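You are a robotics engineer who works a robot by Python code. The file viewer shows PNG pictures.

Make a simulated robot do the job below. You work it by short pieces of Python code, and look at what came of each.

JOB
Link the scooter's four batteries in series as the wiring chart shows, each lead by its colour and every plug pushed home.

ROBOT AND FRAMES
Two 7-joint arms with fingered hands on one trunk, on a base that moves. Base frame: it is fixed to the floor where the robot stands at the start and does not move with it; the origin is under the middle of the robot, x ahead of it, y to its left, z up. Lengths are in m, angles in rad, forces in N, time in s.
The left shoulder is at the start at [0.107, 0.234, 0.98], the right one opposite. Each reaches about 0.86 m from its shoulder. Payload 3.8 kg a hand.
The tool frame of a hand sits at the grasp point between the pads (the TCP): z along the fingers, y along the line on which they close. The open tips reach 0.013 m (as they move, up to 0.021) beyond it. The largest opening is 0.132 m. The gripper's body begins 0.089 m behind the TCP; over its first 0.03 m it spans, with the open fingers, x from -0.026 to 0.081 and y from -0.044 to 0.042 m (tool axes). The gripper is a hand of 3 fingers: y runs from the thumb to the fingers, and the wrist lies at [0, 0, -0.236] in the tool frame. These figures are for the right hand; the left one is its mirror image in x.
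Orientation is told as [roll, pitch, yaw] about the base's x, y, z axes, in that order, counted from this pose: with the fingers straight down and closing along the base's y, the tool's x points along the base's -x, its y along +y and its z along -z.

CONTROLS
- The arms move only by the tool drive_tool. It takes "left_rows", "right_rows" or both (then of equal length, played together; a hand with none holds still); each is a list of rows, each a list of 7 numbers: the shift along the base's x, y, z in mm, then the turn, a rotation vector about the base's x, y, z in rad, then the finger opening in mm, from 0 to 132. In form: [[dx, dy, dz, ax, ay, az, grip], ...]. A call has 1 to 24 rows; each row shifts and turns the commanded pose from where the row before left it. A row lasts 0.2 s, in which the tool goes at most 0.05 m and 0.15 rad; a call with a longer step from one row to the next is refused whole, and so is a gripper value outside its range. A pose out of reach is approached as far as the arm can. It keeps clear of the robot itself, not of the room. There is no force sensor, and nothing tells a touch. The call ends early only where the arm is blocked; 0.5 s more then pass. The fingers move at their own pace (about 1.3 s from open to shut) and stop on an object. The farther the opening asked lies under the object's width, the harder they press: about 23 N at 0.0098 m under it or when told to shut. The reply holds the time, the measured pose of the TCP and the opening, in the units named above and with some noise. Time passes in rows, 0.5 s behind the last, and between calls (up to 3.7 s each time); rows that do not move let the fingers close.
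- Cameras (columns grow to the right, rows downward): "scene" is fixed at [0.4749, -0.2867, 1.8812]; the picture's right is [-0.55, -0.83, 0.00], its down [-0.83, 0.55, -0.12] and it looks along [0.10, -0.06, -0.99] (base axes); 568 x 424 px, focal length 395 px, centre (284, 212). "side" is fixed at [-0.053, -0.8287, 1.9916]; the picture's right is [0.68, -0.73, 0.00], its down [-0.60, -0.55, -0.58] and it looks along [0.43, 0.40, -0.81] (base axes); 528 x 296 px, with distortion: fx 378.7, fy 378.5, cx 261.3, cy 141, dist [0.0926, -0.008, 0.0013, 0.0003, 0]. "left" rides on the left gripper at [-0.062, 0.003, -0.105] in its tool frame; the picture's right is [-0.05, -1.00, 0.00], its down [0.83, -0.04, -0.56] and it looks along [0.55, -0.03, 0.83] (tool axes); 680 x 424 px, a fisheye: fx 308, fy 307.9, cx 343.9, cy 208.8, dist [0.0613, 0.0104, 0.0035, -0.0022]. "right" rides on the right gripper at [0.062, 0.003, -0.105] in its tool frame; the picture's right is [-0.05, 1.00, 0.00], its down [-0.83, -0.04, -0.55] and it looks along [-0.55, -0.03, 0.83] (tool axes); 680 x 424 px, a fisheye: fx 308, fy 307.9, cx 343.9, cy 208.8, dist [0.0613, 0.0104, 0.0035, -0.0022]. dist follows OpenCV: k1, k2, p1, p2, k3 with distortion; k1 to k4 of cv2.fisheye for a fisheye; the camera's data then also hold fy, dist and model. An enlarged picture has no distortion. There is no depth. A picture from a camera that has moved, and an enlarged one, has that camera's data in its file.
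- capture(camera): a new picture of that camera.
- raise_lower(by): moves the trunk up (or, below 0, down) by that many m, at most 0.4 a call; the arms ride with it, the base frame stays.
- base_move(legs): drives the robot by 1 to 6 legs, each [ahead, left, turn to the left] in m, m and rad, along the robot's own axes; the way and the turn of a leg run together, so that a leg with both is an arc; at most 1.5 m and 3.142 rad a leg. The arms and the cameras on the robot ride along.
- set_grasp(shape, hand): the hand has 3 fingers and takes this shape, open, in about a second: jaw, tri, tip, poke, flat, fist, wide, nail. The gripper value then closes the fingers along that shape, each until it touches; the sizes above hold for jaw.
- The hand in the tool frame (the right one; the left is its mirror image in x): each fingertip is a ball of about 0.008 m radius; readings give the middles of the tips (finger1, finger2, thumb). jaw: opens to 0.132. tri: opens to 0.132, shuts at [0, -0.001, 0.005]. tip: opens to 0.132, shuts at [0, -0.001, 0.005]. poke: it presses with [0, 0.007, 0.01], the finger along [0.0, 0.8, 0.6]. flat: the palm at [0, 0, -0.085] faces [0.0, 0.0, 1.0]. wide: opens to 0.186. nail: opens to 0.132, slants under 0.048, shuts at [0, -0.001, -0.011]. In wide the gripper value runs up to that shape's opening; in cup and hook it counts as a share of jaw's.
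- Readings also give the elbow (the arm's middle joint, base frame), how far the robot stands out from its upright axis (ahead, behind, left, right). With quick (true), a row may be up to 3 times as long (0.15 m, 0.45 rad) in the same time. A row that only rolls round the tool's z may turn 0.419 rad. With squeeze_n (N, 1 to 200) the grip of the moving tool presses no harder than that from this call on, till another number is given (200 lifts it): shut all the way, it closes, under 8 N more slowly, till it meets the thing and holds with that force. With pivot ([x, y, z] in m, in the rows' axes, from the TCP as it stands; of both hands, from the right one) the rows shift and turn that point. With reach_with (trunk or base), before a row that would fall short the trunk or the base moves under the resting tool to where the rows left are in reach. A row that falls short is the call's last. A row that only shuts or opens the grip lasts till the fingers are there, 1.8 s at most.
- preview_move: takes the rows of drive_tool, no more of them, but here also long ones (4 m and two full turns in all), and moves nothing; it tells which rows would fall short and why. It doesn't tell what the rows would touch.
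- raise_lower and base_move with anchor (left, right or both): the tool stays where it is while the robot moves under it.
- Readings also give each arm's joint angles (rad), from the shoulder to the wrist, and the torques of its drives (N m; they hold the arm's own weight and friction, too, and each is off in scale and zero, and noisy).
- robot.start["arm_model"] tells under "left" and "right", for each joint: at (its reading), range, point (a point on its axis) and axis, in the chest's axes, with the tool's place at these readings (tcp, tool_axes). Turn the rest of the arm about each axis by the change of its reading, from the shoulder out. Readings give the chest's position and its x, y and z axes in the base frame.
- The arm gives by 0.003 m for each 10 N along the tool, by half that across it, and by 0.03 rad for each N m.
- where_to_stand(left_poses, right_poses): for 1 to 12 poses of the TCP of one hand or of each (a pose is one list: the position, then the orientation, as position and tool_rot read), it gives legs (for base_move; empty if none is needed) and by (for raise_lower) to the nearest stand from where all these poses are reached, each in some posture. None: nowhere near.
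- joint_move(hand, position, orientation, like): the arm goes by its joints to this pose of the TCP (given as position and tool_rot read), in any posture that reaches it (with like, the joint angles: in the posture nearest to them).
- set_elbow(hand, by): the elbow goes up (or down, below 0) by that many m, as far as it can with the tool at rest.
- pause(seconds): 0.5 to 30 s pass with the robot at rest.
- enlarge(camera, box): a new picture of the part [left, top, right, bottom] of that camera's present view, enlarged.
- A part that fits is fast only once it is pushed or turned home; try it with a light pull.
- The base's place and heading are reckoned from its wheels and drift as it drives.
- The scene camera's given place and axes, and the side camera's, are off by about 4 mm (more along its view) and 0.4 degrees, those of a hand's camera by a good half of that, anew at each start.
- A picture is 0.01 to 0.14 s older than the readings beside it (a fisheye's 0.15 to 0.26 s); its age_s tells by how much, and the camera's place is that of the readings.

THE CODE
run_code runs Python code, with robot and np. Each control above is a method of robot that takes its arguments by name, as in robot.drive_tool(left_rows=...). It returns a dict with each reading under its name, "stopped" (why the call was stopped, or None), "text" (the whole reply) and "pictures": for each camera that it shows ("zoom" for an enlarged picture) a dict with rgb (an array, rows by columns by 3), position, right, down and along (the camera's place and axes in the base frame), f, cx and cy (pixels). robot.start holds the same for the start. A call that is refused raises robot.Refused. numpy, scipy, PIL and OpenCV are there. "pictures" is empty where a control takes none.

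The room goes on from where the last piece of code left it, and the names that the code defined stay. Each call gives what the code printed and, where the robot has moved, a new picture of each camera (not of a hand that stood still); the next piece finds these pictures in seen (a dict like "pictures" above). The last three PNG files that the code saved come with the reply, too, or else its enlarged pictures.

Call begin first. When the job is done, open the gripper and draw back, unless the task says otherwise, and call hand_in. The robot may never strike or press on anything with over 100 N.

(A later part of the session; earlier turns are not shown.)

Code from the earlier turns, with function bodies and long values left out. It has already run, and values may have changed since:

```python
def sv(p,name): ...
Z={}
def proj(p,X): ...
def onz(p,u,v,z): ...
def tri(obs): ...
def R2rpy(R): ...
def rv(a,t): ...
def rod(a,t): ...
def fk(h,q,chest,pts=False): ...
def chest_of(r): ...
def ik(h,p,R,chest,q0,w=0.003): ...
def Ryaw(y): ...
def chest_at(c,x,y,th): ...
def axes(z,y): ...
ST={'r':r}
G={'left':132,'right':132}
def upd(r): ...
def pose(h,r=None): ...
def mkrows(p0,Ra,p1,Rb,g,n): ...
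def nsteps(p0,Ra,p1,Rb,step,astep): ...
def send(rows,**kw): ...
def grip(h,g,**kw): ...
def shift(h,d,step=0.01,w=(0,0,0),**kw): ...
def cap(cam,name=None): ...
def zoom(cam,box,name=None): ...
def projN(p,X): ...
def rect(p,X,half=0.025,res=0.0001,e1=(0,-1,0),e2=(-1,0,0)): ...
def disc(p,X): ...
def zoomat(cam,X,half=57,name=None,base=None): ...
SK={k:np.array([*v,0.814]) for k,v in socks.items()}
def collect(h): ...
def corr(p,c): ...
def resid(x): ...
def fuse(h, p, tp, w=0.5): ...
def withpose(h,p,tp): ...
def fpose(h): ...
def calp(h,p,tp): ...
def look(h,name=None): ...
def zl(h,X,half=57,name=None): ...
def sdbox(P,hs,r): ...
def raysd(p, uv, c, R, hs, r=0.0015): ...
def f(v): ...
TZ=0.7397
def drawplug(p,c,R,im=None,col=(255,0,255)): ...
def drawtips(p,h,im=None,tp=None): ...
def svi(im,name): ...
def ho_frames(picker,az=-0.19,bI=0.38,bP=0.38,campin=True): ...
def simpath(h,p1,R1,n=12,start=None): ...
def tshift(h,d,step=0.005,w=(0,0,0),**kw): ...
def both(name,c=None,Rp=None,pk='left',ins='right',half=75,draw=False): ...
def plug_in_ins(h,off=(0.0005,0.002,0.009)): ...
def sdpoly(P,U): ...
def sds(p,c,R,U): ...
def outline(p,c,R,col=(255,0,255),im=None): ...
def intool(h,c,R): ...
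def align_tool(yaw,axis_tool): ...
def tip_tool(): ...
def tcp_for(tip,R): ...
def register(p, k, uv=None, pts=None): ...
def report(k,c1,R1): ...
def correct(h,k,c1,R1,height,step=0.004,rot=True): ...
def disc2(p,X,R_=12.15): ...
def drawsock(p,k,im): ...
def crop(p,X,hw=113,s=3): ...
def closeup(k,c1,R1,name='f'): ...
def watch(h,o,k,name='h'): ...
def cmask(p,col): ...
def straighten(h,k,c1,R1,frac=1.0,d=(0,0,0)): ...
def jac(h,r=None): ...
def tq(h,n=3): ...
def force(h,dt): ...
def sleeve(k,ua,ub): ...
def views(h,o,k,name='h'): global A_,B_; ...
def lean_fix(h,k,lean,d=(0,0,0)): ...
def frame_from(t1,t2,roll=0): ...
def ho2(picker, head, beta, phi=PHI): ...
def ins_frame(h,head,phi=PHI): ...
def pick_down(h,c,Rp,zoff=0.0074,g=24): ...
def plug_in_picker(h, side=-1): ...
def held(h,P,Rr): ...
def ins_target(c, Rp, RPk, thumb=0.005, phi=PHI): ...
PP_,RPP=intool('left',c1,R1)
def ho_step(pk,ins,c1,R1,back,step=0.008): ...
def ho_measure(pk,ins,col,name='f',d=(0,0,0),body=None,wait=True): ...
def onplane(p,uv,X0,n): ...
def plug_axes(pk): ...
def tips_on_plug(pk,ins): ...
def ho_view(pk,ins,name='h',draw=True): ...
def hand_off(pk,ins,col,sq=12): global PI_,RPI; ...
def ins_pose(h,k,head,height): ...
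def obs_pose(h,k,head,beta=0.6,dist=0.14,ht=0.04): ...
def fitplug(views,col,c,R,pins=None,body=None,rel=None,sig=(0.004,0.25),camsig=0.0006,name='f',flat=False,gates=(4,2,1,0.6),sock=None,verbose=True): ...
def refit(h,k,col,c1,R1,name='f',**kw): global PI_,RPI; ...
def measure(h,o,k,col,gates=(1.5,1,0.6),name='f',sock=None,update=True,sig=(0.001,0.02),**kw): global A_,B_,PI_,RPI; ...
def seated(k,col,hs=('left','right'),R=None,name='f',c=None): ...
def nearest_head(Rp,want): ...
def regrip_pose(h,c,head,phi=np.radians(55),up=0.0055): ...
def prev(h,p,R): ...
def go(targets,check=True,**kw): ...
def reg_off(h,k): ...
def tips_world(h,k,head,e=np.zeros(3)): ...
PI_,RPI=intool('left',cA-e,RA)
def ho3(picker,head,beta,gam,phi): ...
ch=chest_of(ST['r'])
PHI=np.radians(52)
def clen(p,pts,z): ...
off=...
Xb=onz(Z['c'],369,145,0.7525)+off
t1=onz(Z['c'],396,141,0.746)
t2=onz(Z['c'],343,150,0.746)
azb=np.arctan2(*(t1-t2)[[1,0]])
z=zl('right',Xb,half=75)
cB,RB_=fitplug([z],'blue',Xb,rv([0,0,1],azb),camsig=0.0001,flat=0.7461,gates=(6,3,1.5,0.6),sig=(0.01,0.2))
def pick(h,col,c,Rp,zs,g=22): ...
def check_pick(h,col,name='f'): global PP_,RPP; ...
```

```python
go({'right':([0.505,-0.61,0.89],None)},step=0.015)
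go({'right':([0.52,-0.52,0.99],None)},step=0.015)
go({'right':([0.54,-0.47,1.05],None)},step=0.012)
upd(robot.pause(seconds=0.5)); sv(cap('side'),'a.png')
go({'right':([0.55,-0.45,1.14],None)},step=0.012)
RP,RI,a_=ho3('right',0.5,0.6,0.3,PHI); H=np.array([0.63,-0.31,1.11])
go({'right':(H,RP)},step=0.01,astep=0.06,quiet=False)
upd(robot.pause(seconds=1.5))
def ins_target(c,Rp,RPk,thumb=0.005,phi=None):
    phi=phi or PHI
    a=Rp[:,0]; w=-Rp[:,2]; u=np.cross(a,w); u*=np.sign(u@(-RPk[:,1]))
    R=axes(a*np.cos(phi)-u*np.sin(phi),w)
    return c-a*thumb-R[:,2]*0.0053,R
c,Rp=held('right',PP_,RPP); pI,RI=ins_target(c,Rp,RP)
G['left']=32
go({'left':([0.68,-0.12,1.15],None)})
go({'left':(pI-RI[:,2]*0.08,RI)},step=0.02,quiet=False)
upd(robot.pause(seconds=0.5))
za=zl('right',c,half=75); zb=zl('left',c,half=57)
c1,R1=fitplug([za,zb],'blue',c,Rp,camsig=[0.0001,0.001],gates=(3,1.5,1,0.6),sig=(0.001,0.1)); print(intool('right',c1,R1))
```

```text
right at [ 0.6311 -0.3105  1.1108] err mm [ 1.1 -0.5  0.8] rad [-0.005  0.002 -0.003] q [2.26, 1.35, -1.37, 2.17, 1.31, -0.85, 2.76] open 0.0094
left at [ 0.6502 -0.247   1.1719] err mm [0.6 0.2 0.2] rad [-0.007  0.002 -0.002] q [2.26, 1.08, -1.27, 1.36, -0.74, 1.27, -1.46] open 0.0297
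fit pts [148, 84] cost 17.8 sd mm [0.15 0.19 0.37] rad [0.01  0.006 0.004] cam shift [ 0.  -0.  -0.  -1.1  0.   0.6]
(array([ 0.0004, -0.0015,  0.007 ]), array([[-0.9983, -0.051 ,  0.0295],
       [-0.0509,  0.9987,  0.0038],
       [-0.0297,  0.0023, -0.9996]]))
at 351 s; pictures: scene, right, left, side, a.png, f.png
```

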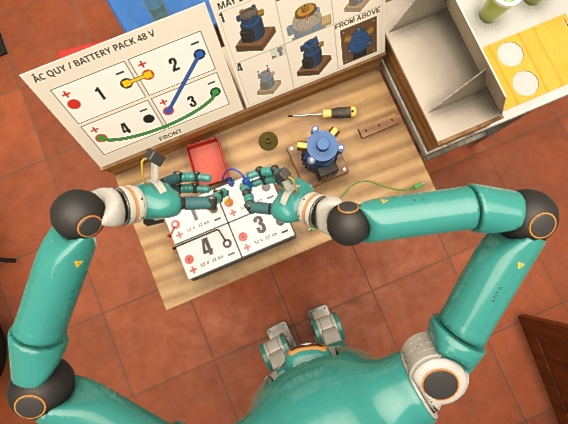

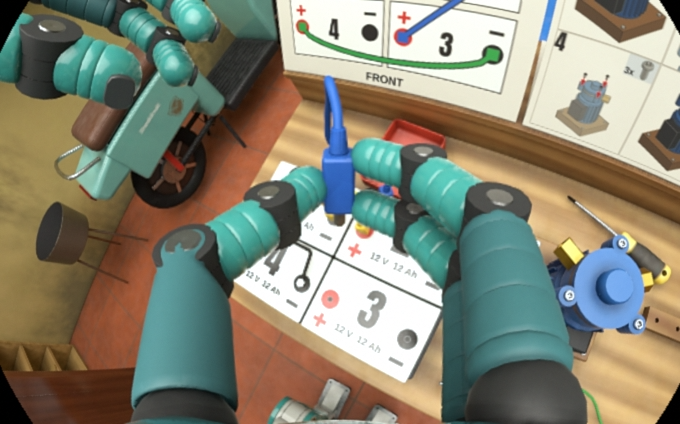

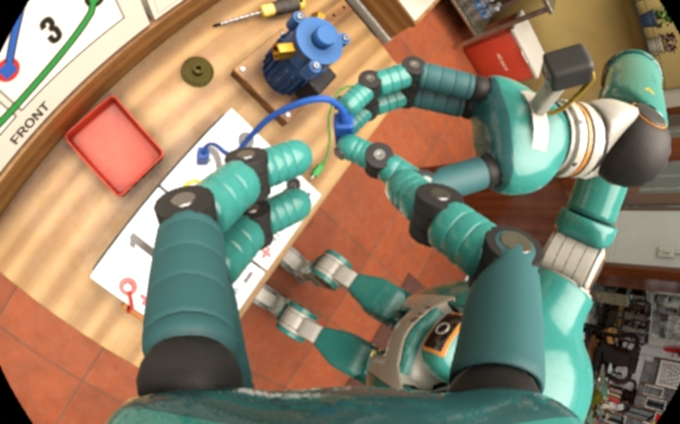

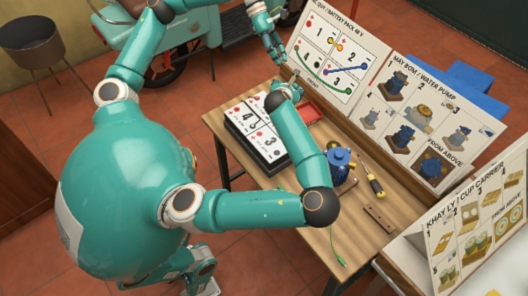

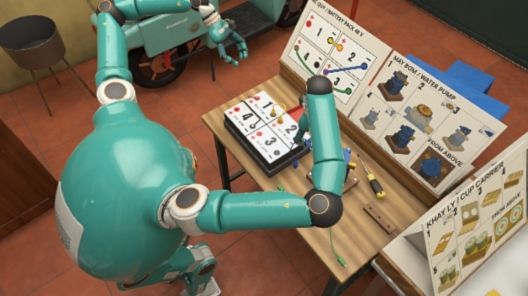

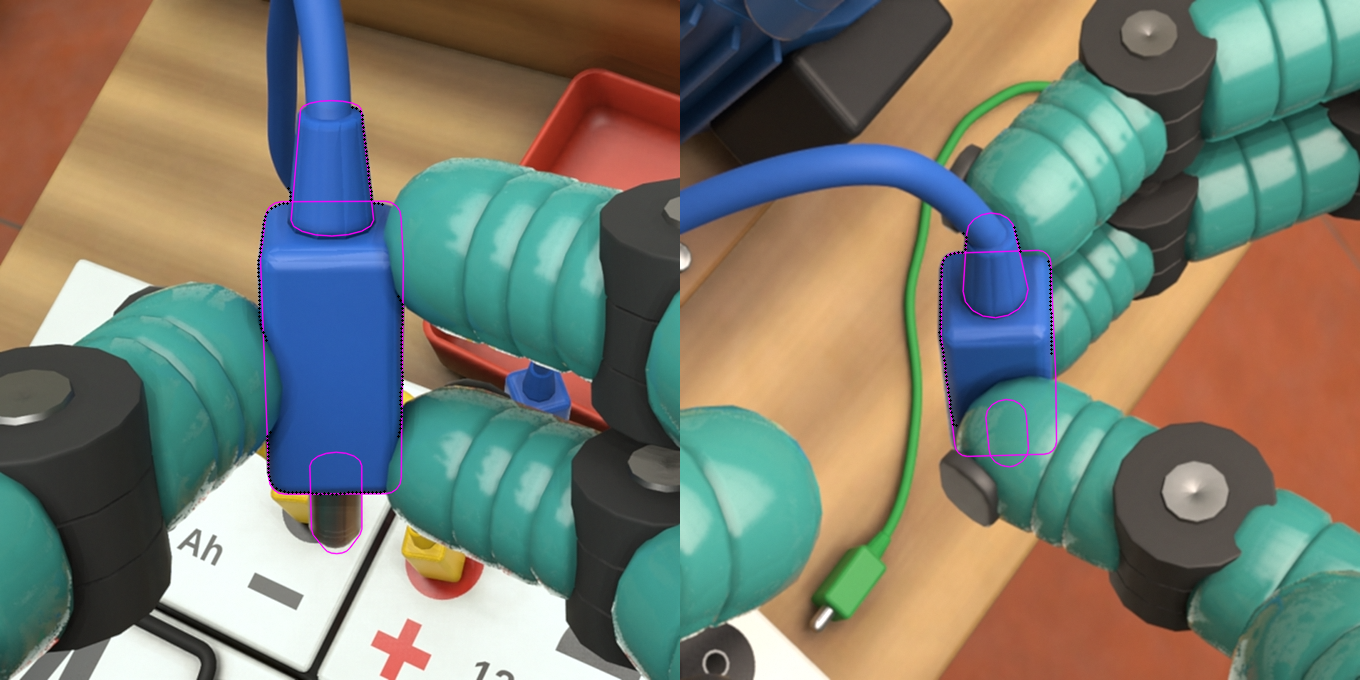

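```python
PP_,RPP=intool('right',c1,R1)
def ho_approach(pk,ins):
    c,Rp=held(pk,PP_,RPP); ho_step(pk,ins,c,Rp,0.02); upd(robot.pause(seconds=0.5))
    c,Rp=held(pk,PP_,RPP); G[ins]=24; ho_step(pk,ins,c,Rp,0.0,0.005); upd(robot.pause(seconds=0.5))
    tips_on_plug(pk,ins); ho_view(pk,ins)
ho_approach('right','left')
```

```text
tips a,u,w [[-14.4, -7.3, 20.6], [5.8, 7.9, 19.9], [-5.3, 1.1, -20.9]]
at 356 s; pictures: scene, left, side, h.png
```

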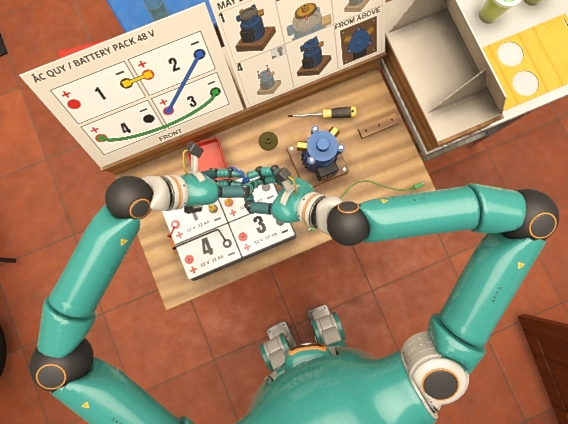

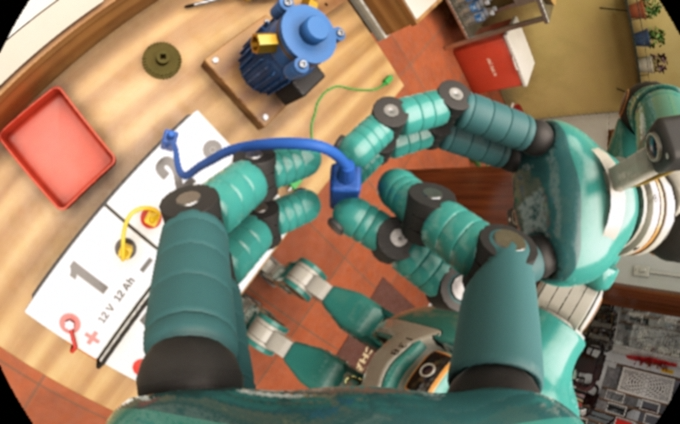

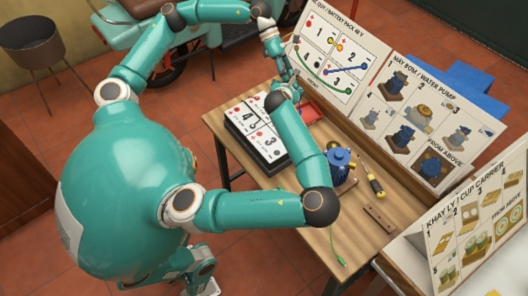

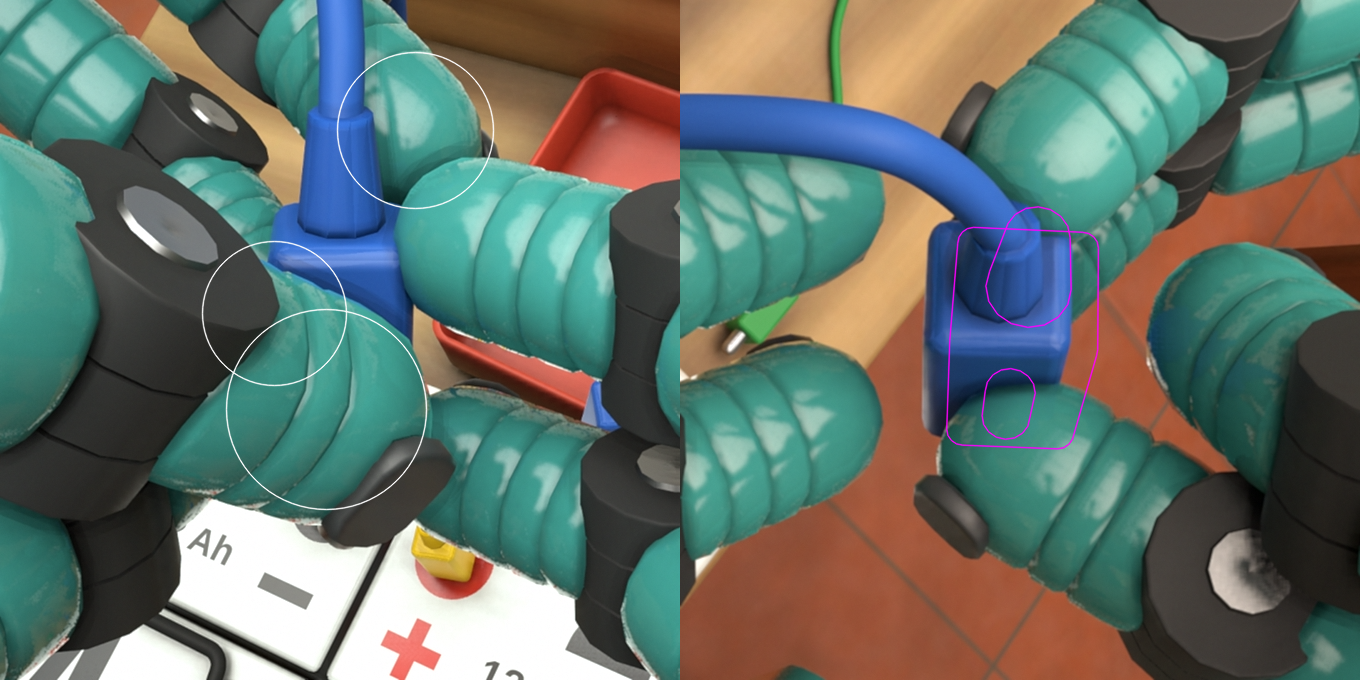

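```python
c,a,u,w=plug_axes('right')
shift('left',-u*0.0008+w*0.0021-a*0.0002)
r=grip('left',0,squeeze_n=6); r=upd(robot.pause(seconds=0.5)); print(r['left_opening'],r['left_fingertips'])
tips_on_plug('right','left'); ho_view('right','left',draw=False)
```

```text
0.0071 [[-0.0111, 0.0122, 0.0054], [0.011, 0.0135, 0.0058], [0.0003, -0.0128, 0.0044]]
tips a,u,w [[-13.6, -6.9, 13.9], [4.1, 6.3, 15.1], [-5.3, 0.8, -11.2]]
at 363 s; pictures: scene, left, side, h.png
```

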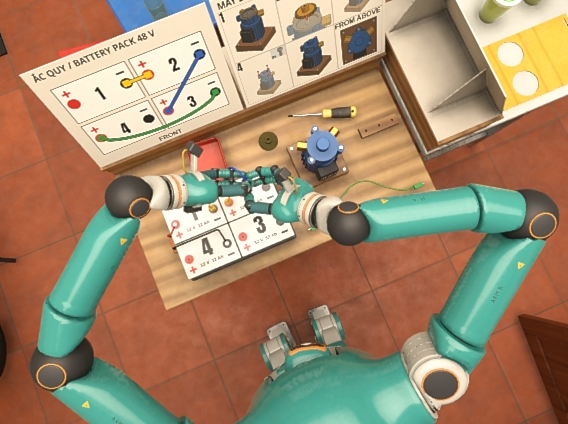

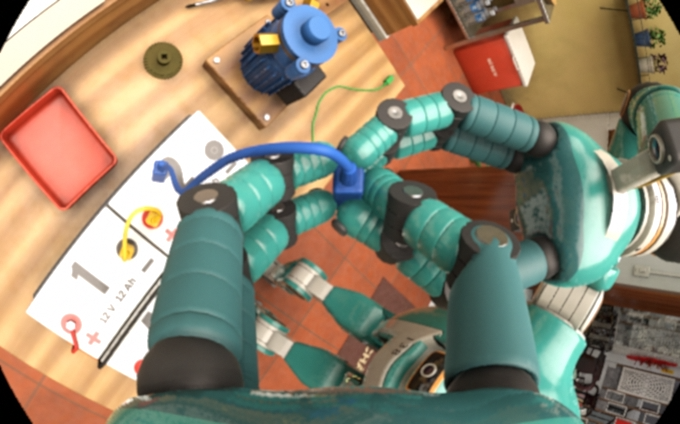

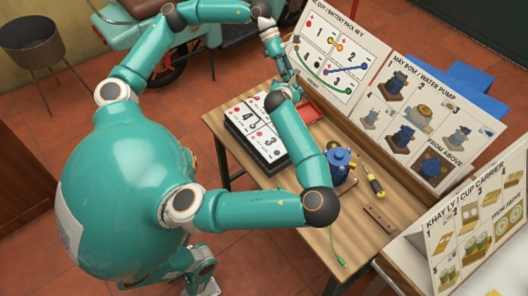

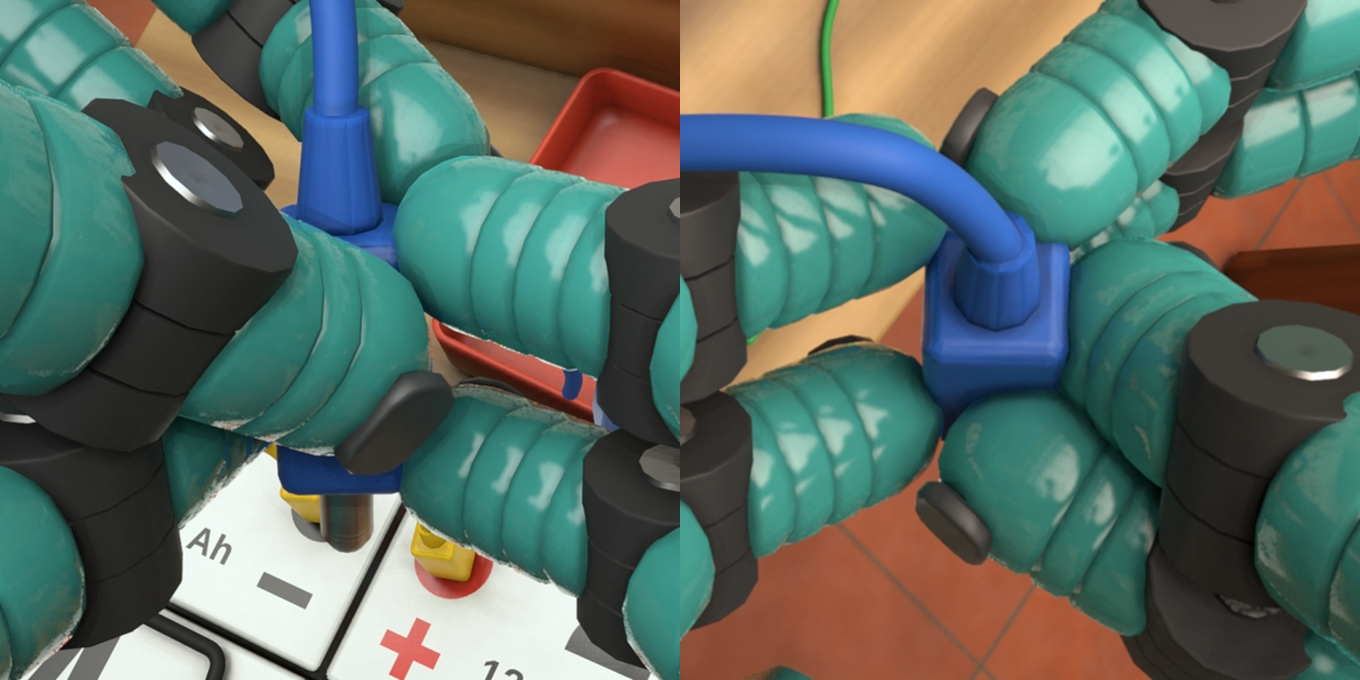

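```python
hand_off('right','left','blue',sq=11)
```

```text
0.0076 [[-0.0116, 0.0122, 0.0052], [0.0122, 0.0126, 0.0054], [0.0003, -0.0128, 0.0044]]
0.0082 [[-0.0116, 0.0122, 0.0052], [0.0122, 0.0126, 0.0054], [0.0003, -0.0128, 0.0044]]
0.0082 [[-0.0116, 0.0122, 0.0052], [0.0122, 0.0126, 0.0054], [0.0003, -0.0128, 0.0044]]
fit pts [119, 86] cost 27.4 sd mm [0.41 0.24 0.56] rad [0.01  0.008 0.003] cam shift [ 2.6  0.4 -0.9 -0.  -0.   0. ]
before [ 3.9511 -1.4906  8.0462] [0.7904 0.0056 0.6126]
after [3.2734 0.8029 7.345 ] [0.7993 0.0031 0.6009]
at 372 s; pictures: scene, right, side, f.png
```

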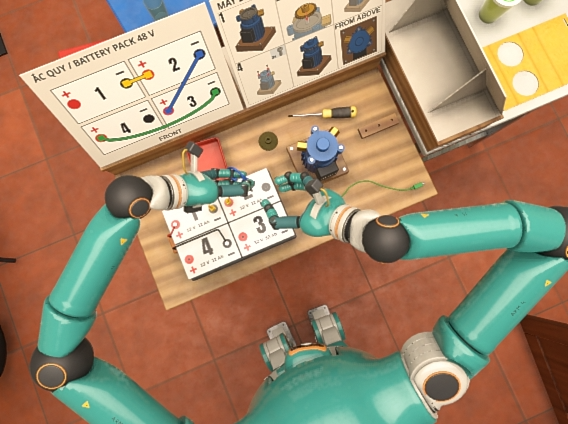

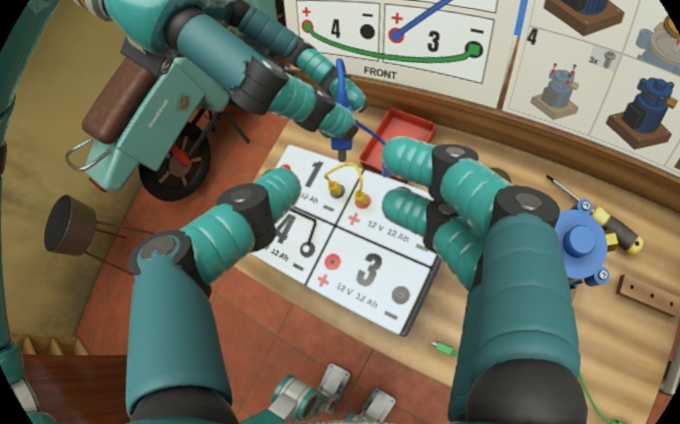

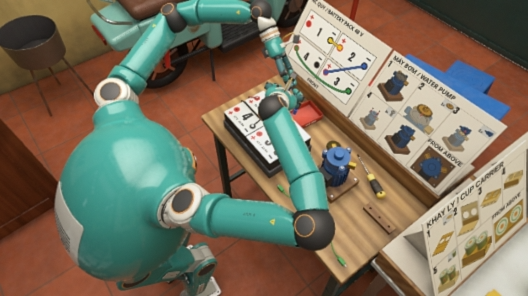

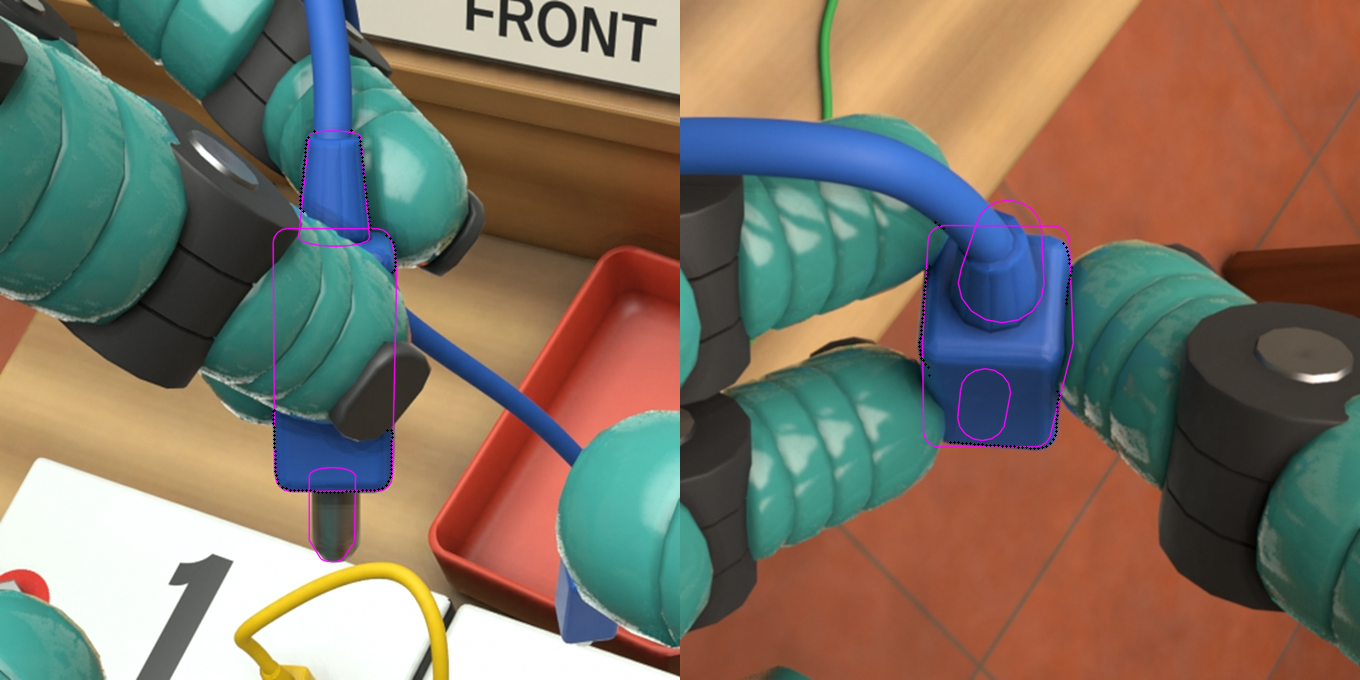

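```python
def ins_frame(h,head,phi=None):
    phi=phi or PHI
    hd=np.array([np.cos(head),np.sin(head),0]); z=hd*np.sin(phi)+np.array([0,0,-1.])*np.cos(phi)
    left=np.array([-hd[1],hd[0],0]); return axes(z,left if h=='left' else -left)
ch=chest_of(ST['r'])
for hd in (-1.1,-1.3,-1.5):
    p_,R_=ins_pose('left','3+',hd,0.0); q,e,m=ik('left',p_,R_,ch,np.array([1.6,1.25,-1.3,1.9,-1.0,0.6,-2.2])); print('L',hd,q.round(2),round(e,3),round(m,2))
for hd,dist in ((0.6,0.12),(0.8,0.13),(1.0,0.14)):
    p_,R_=obs_pose('right','3+',hd,0.6,dist,0.06); q,e,m=ik('right',p_,R_,ch,np.array([1.7,1.3,-1.3,2.2,1.2,-0.7,2.4])); print('R',hd,q.round(2),round(e,3),round(m,2))
```

```text
L -1.1 [ 1.08  1.04 -0.77  2.34 -2.38  0.96 -1.  ] 0.0 0.17
L -1.3 [ 1.24  1.18 -0.94  2.24 -2.08  0.69 -1.27] 0.0 0.27
L -1.5 [ 1.57  1.28 -1.34  2.13 -1.56  0.41 -1.77] 0.0 0.39
R 0.6 [ 0.61  0.11 -0.04  2.51  0.6  -1.76  1.39] 0.046 0.0
R 0.8 [ 0.6   0.75 -0.11  2.51  1.05 -1.31  1.61] 0.012 0.0
R 1.0 [ 1.55  1.64 -1.4   2.4   1.49 -0.26  1.5 ] 0.0 0.11
at 372 s; pictures: none, as the robot has not moved
```

```python
G['right']=80
go({'right':([0.55,-0.47,1.10],Ryaw(-2.0))})
go({'right':([0.50,-0.48,1.0],Ryaw(-0.8))})
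go({'right':([0.42,-0.42,0.92],Ryaw(0.6))},quiet=False)
HD=-1.4
p_,Ri=ins_pose('left','3+',HD,0.0); offA=p_-(SK['3+']+[0,0,0.0228])   # TCP minus plug centre
go({'left':(np.array([0.56,-0.31,1.11])+offA,Ri)},step=0.008,astep=0.05,quiet=False)
upd(robot.pause(seconds=2))
c,Rp=held('left',PI_,RPI)
za=zl('right',c+[0.03,0,-0.17],half=130); zb=zl('left',c+[0.05,0,-0.15],half=110); svi(np.hstack([za['rgb'],zb['rgb']]),'h'); print(c)
```

```text
right at [ 0.4192 -0.4203  0.9201] err mm [-0.8 -0.3  0.1] rad [-0.004 -0.003  0.002] q [1.88, 1.42, -1.25, 2.4, 1.77, -1.49, -0.95] open 0.0779
left at [ 0.5584 -0.306   1.1174] err mm [-0.2  0.3  0.3] rad [ 0.005 -0.004 -0.002] q [2.28, 1.18, -1.35, 2.06, -1.33, 0.7, -1.3] open 0.0082
[ 0.5595 -0.3096  1.1104]
at 387 s; pictures: scene, right, left, side, h.png
```

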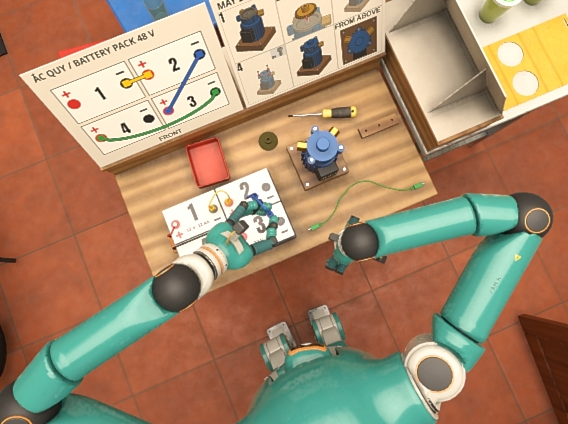

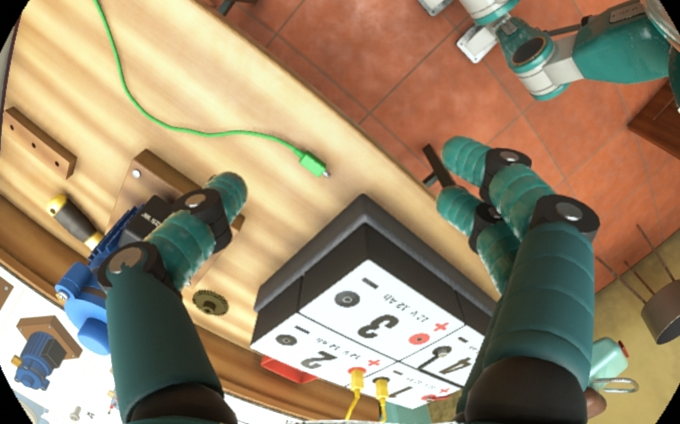

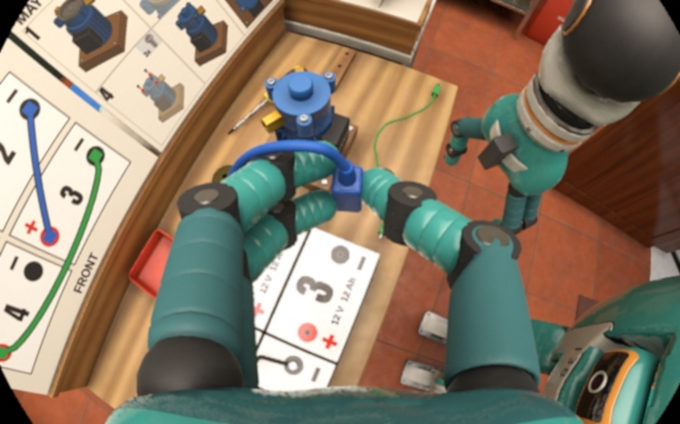

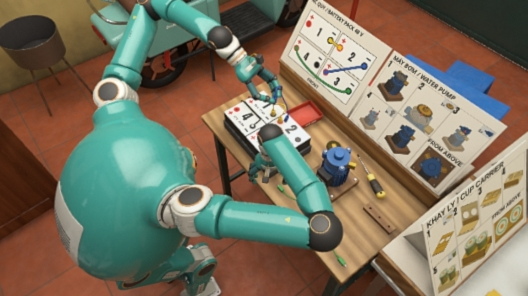

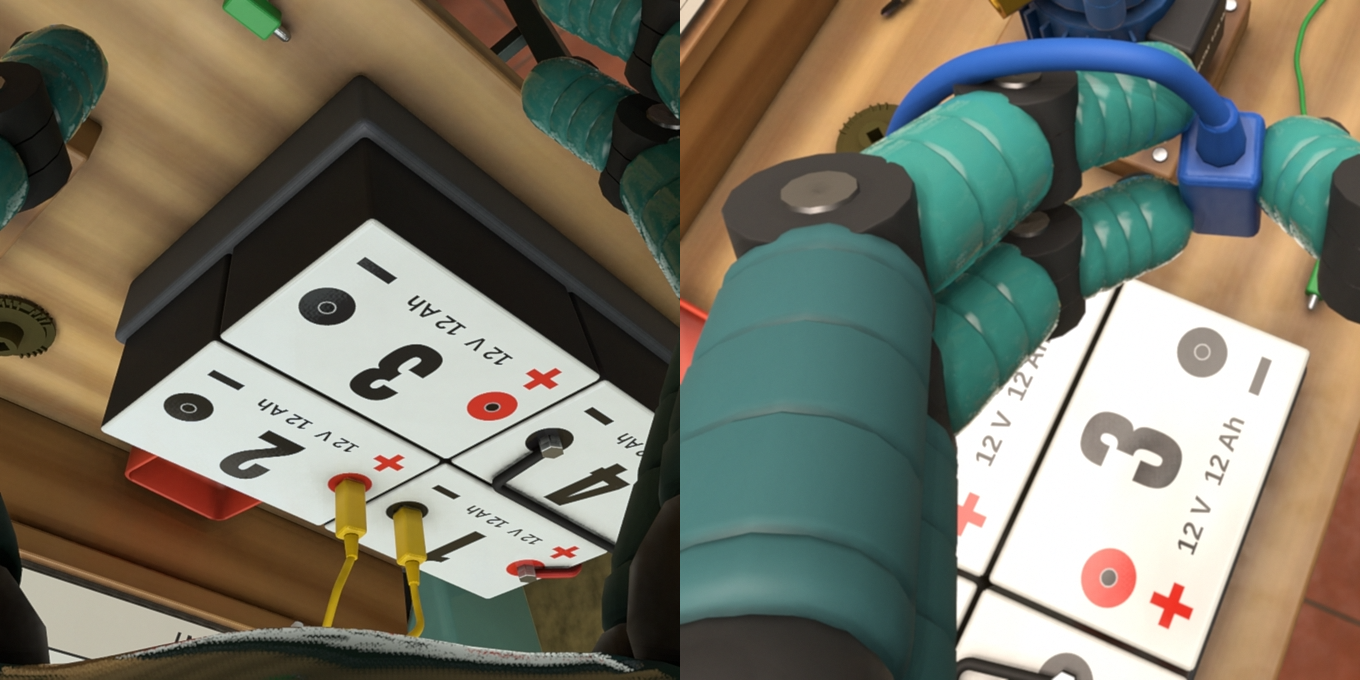

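```python
import inspect
print(G, PI_, RPI, HD, offA)
print(fpose('left'), fpose('right'))
```

```text
{'left': 0, 'right': 80} [0.0033 0.0008 0.0073] [[ 0.7993 -0.6005 -0.0236]
 [ 0.0031  0.0433 -0.9991]
 [ 0.6009  0.7985  0.0365]] -1.4 [-0.0014  0.0037  0.007 ]
(array([ 0.5581, -0.3059,  1.1174]), array([[-0.1018,  0.9861,  0.1311],
       [ 0.5951,  0.166 , -0.7863],
       [-0.7972, -0.002 , -0.6037]])) (array([ 0.4199, -0.4195,  0.9205]), array([[-0.8259, -0.5639,  0.0019],
       [-0.5639,  0.8259, -0.002 ],
       [-0.0004, -0.0027, -1.    ]]))
at 391 s; pictures: none, as the robot has not moved
```

```python
s=zoomat('side',[0.6,-0.28,0.98],half=70); sv(s,'s.png'); Z['s']=s
r=look('right'); sv(r,'r.png'); Z['r']=r
c=zoomat('scene',[0.6,-0.28,0.9],half=110); sv(c,'c.png'); Z['c3']=c
```

```text
at 392 s; pictures: s.png, r.png, c.png
```

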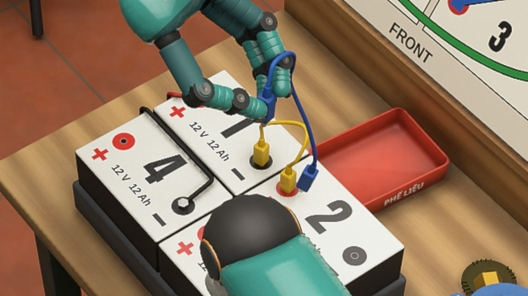

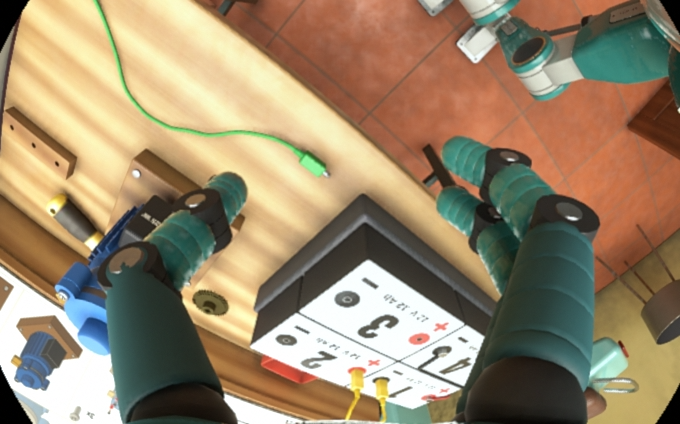

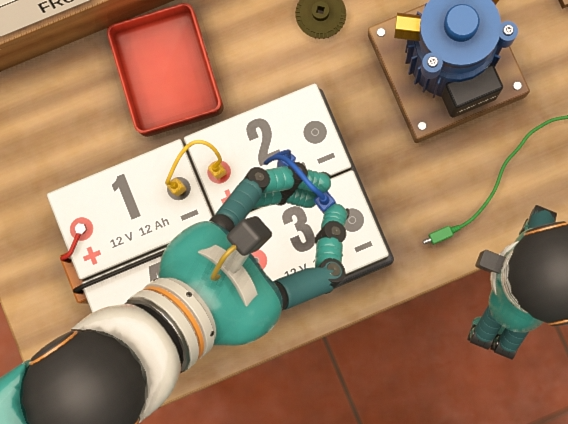

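```python
print(tri([(Z['s'],309,177),(Z['c3'],270,161)]))
print(tri([(Z['s'],269,110),(Z['c3'],326,203)]), held('left',PI_,RPI)[0])
for z in (0.91,0.93,0.95): print(onz(Z['s'],309,177,z))
s=zoomat('side',[0.62,-0.3,1.02],half=44); sv(s,'s.png'); Z['s2']=s
c=zoomat('scene',[0.6,-0.3,1.0],half=48); sv(c,'c.png'); Z['c4']=c
l=look('left'); sv(l,'l.png')
```

```text
(array([ 0.6488, -0.2961,  0.9077]), [0.0018032436944843515, 0.0018032436944844332])
(array([ 0.5644, -0.3128,  1.0875]), [0.0012996068073604164, 0.0012996068073604526]) [ 0.5595 -0.3096  1.1104]
[ 0.6488 -0.2983  0.91  ]
[ 0.6358 -0.3081  0.93  ]
[ 0.6228 -0.3179  0.95  ]
at 392 s; pictures: s.png, c.png, l.png
```

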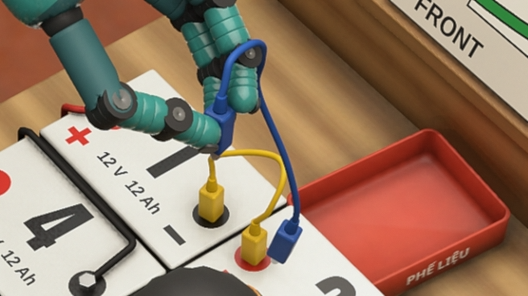

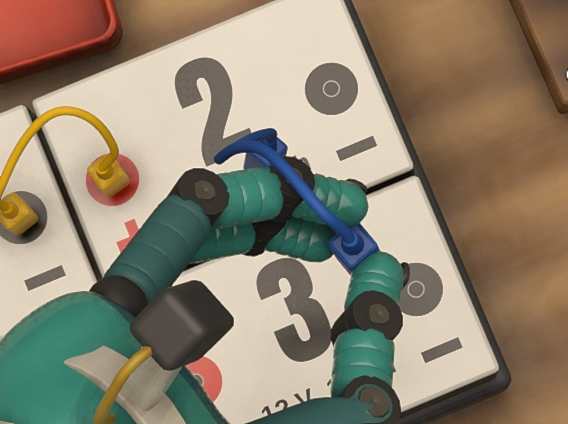

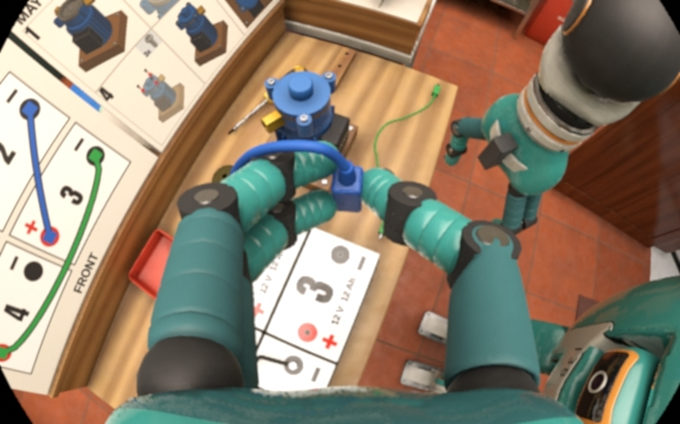

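```python
print(tri([(Z['s2'],286,242),(Z['c4'],263,148)]))
print(Z['r']['position'],Z['r']['along'],Z['r']['down'])
print(proj(Z['c3'],Z['r']['position']), proj(Z['c3'],fpose('right')[0]))
print(ST['r']['right_position'],ST['r']['right_tool_rot'],ST['r']['right_joint angles'],ST['r']['left_joint angles'])
print(proj(look('left'),Z['r']['position']))
pt,Rt=ins_pose('left','3+',HD,0.012); print(pt,prev('left',pt,Rt))
for pos,yaw in (((0.45,-0.28,0.87),0.35),((0.46,-0.30,0.87),0.5),((0.47,-0.27,0.86),0.35)):
    print(pos,yaw,prev('right',np.array(pos),Ryaw(yaw)))
```

```text
(array([ 0.6378, -0.3074,  0.9253]), [0.0012369581948080673, 0.0012369581948080833])
[ 0.3669 -0.4507  1.0245] [ 0.48    0.2861 -0.8293] [0.7086 0.4308 0.5588]
[596.7318 315.3096] [511.7937 286.4318]
[0.4202, -0.4201, 0.9213] [-0.003, 0.001, 0.6] [1.894, 1.422, -1.229, 2.403, 1.785, -1.506, -0.941] [2.283, 1.183, -1.353, 2.056, -1.33, 0.695, -1.302]
[559.6442 135.084 ]
[ 0.5774 -0.2217  0.8815] every row is in reach
(0.45, -0.28, 0.87) 0.35 every row is in reach
(0.46, -0.3, 0.87) 0.5 every row is in reach
(0.47, -0.27, 0.86) 0.35 every row is in reach
at 392 s; pictures: scene, side
```

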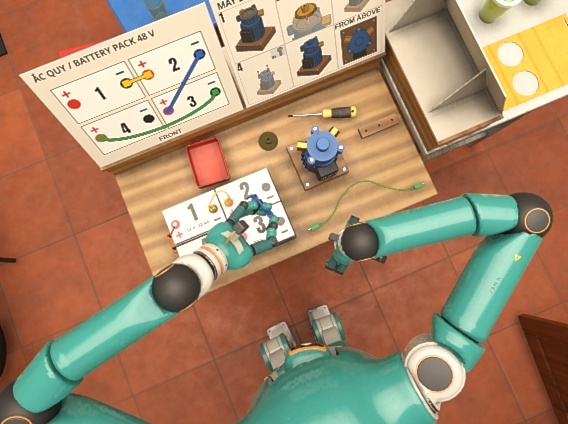

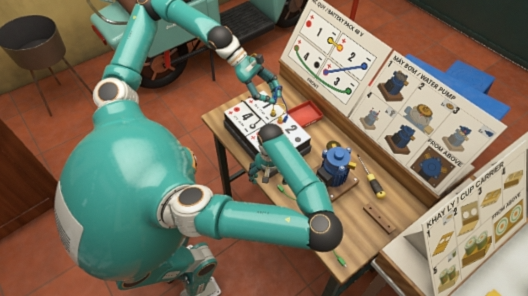

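```python
go({'right':([0.405,-0.45,0.92],Ryaw(0.6))})
go({'left':(np.array([0.508,-0.315,1.07])+offA,Ri)},step=0.012); upd(robot.pause(seconds=1.0))
r=look('right'); sv(r,'r0.png')
go({'left':(np.array([0.512,-0.313,1.04])+offA,Ri)},step=0.008)
go({'left':(np.array([0.535,-0.295,1.01])+offA,Ri)},step=0.008); upd(robot.pause(seconds=0.5))
z=zl('right',[0.6,-0.3,0.88],half=100); sv(z,'r.png')
c=zoomat('scene',[0.6,-0.28,0.9],half=70); sv(c,'c.png')
```

```text
at 399 s; pictures: scene, right, left, side, r0.png, r.png, c.png
```

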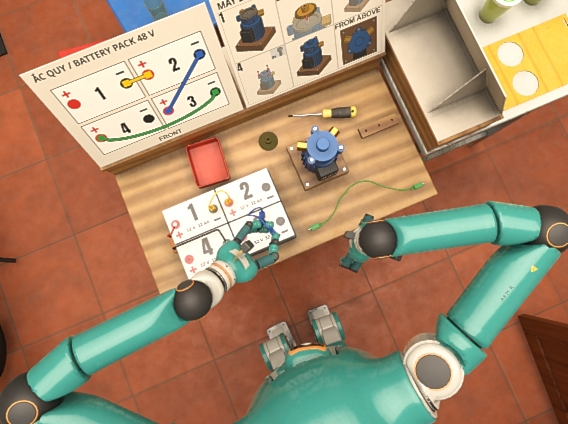

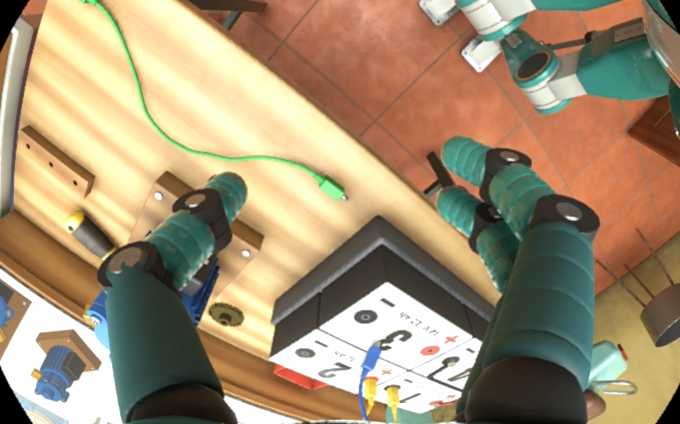

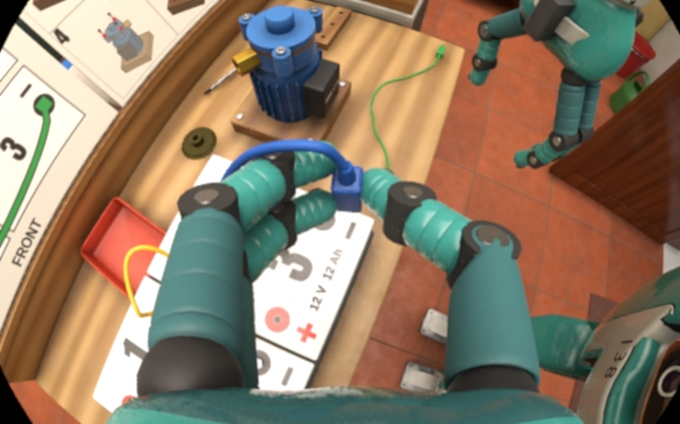

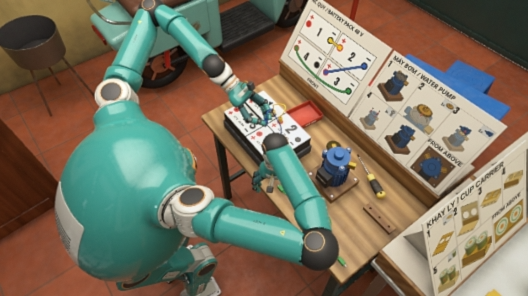

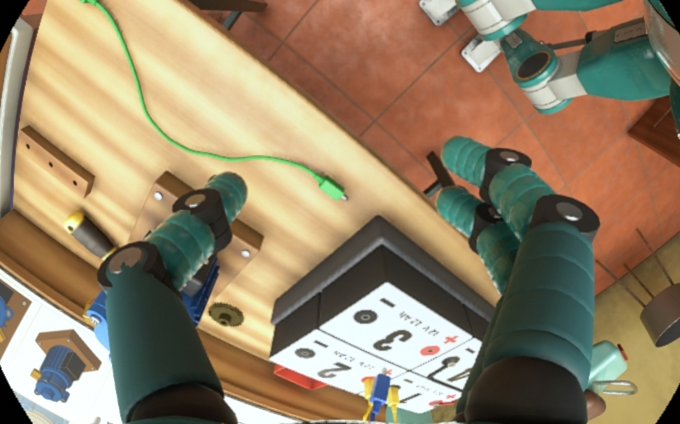

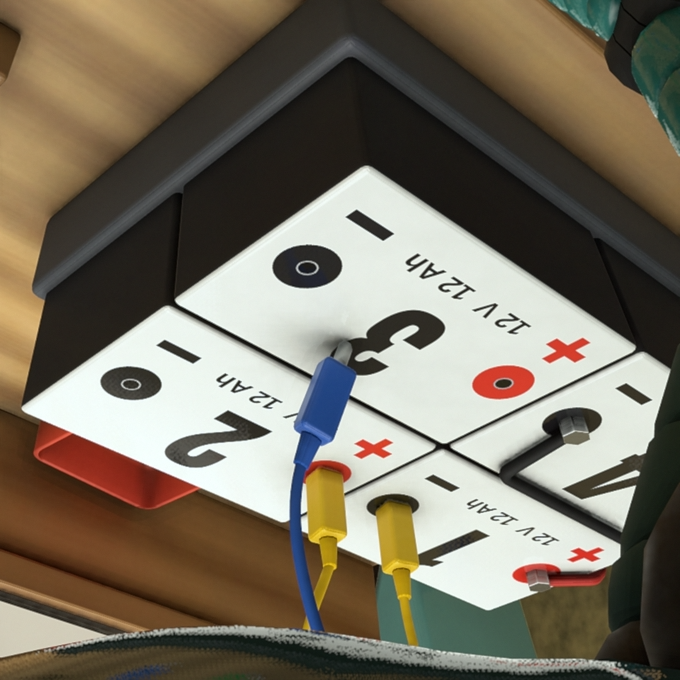

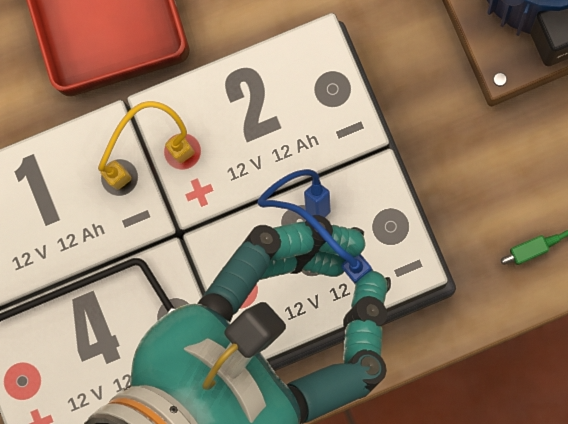

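```python
go({'left':(np.array([0.545,-0.285,0.97])+offA,Ri)},step=0.008)
go({'left':(np.array([0.56,-0.262,0.935])+offA,Ri)},step=0.008); upd(robot.pause(seconds=0.5))
z=zl('right',[0.6,-0.3,0.88],half=100); sv(z,'r.png')
c=zoomat('scene',[0.6,-0.28,0.9],half=70); sv(c,'c.png')
```

```text
at 403 s; pictures: scene, left, side, r.png, c.png
```

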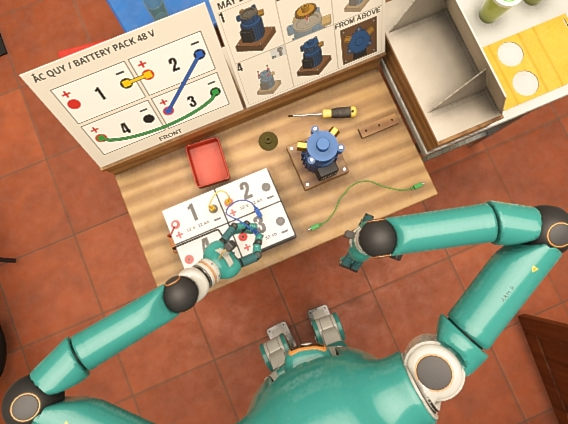

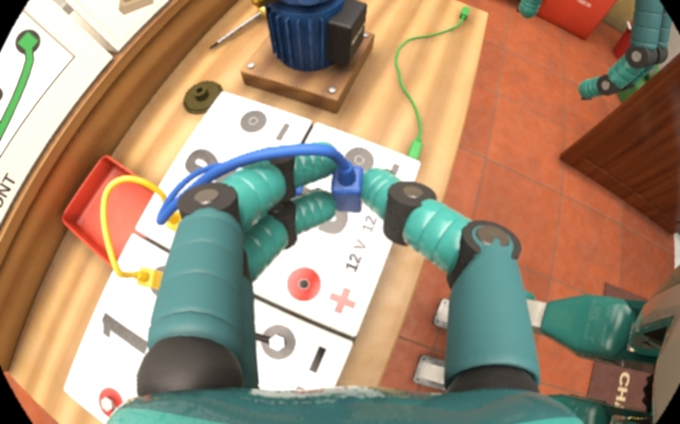

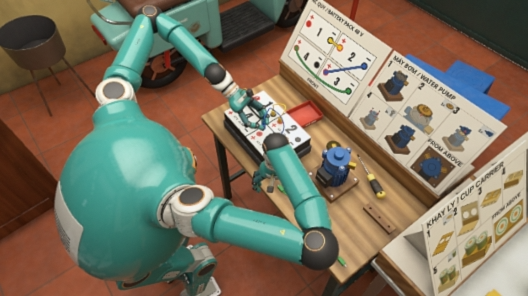

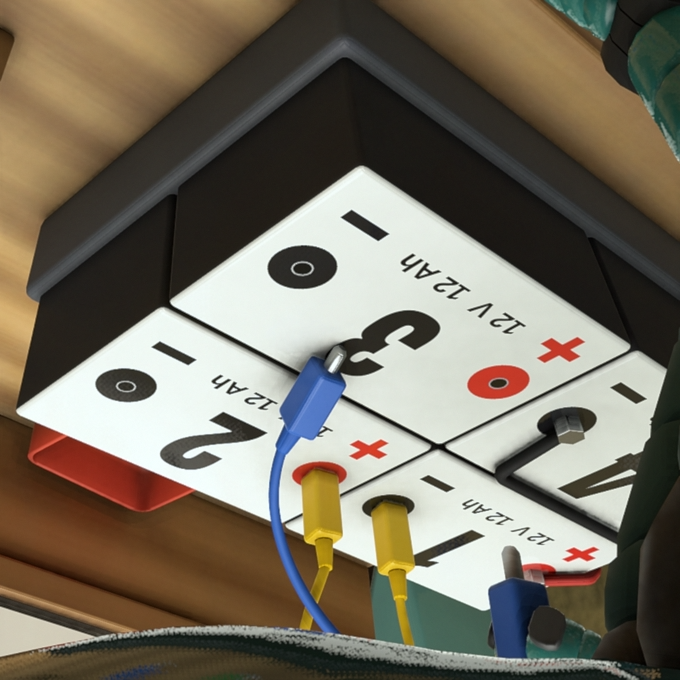

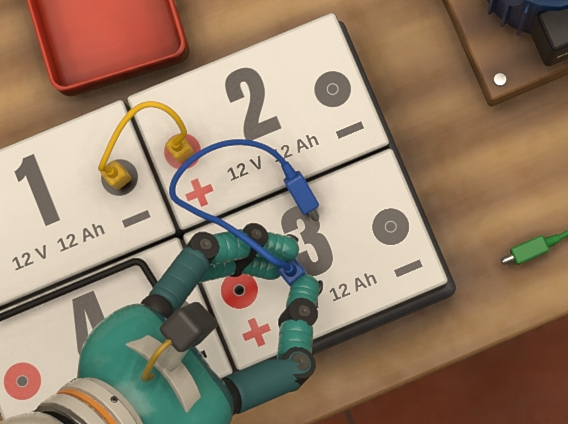

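```python
pt,Rt=ins_pose('left','3+',HD,0.03)
go({'left':(pt,Rt)},step=0.008)
go({'right':([0.42,-0.36,0.90],Ryaw(0.5))},step=0.02)
r=look('right'); sv(r,'r.png')
c=zoomat('scene',[0.55,-0.28,0.9],half=90); sv(c,'c.png')
print(ST['r']['left_elbow'],ST['r']['right_elbow'])
```

```text
[0.4949, 0.2344, 1.156] [0.3561, -0.649, 1.1529]
at 406 s; pictures: scene, right, left, side, r.png, c.png
```

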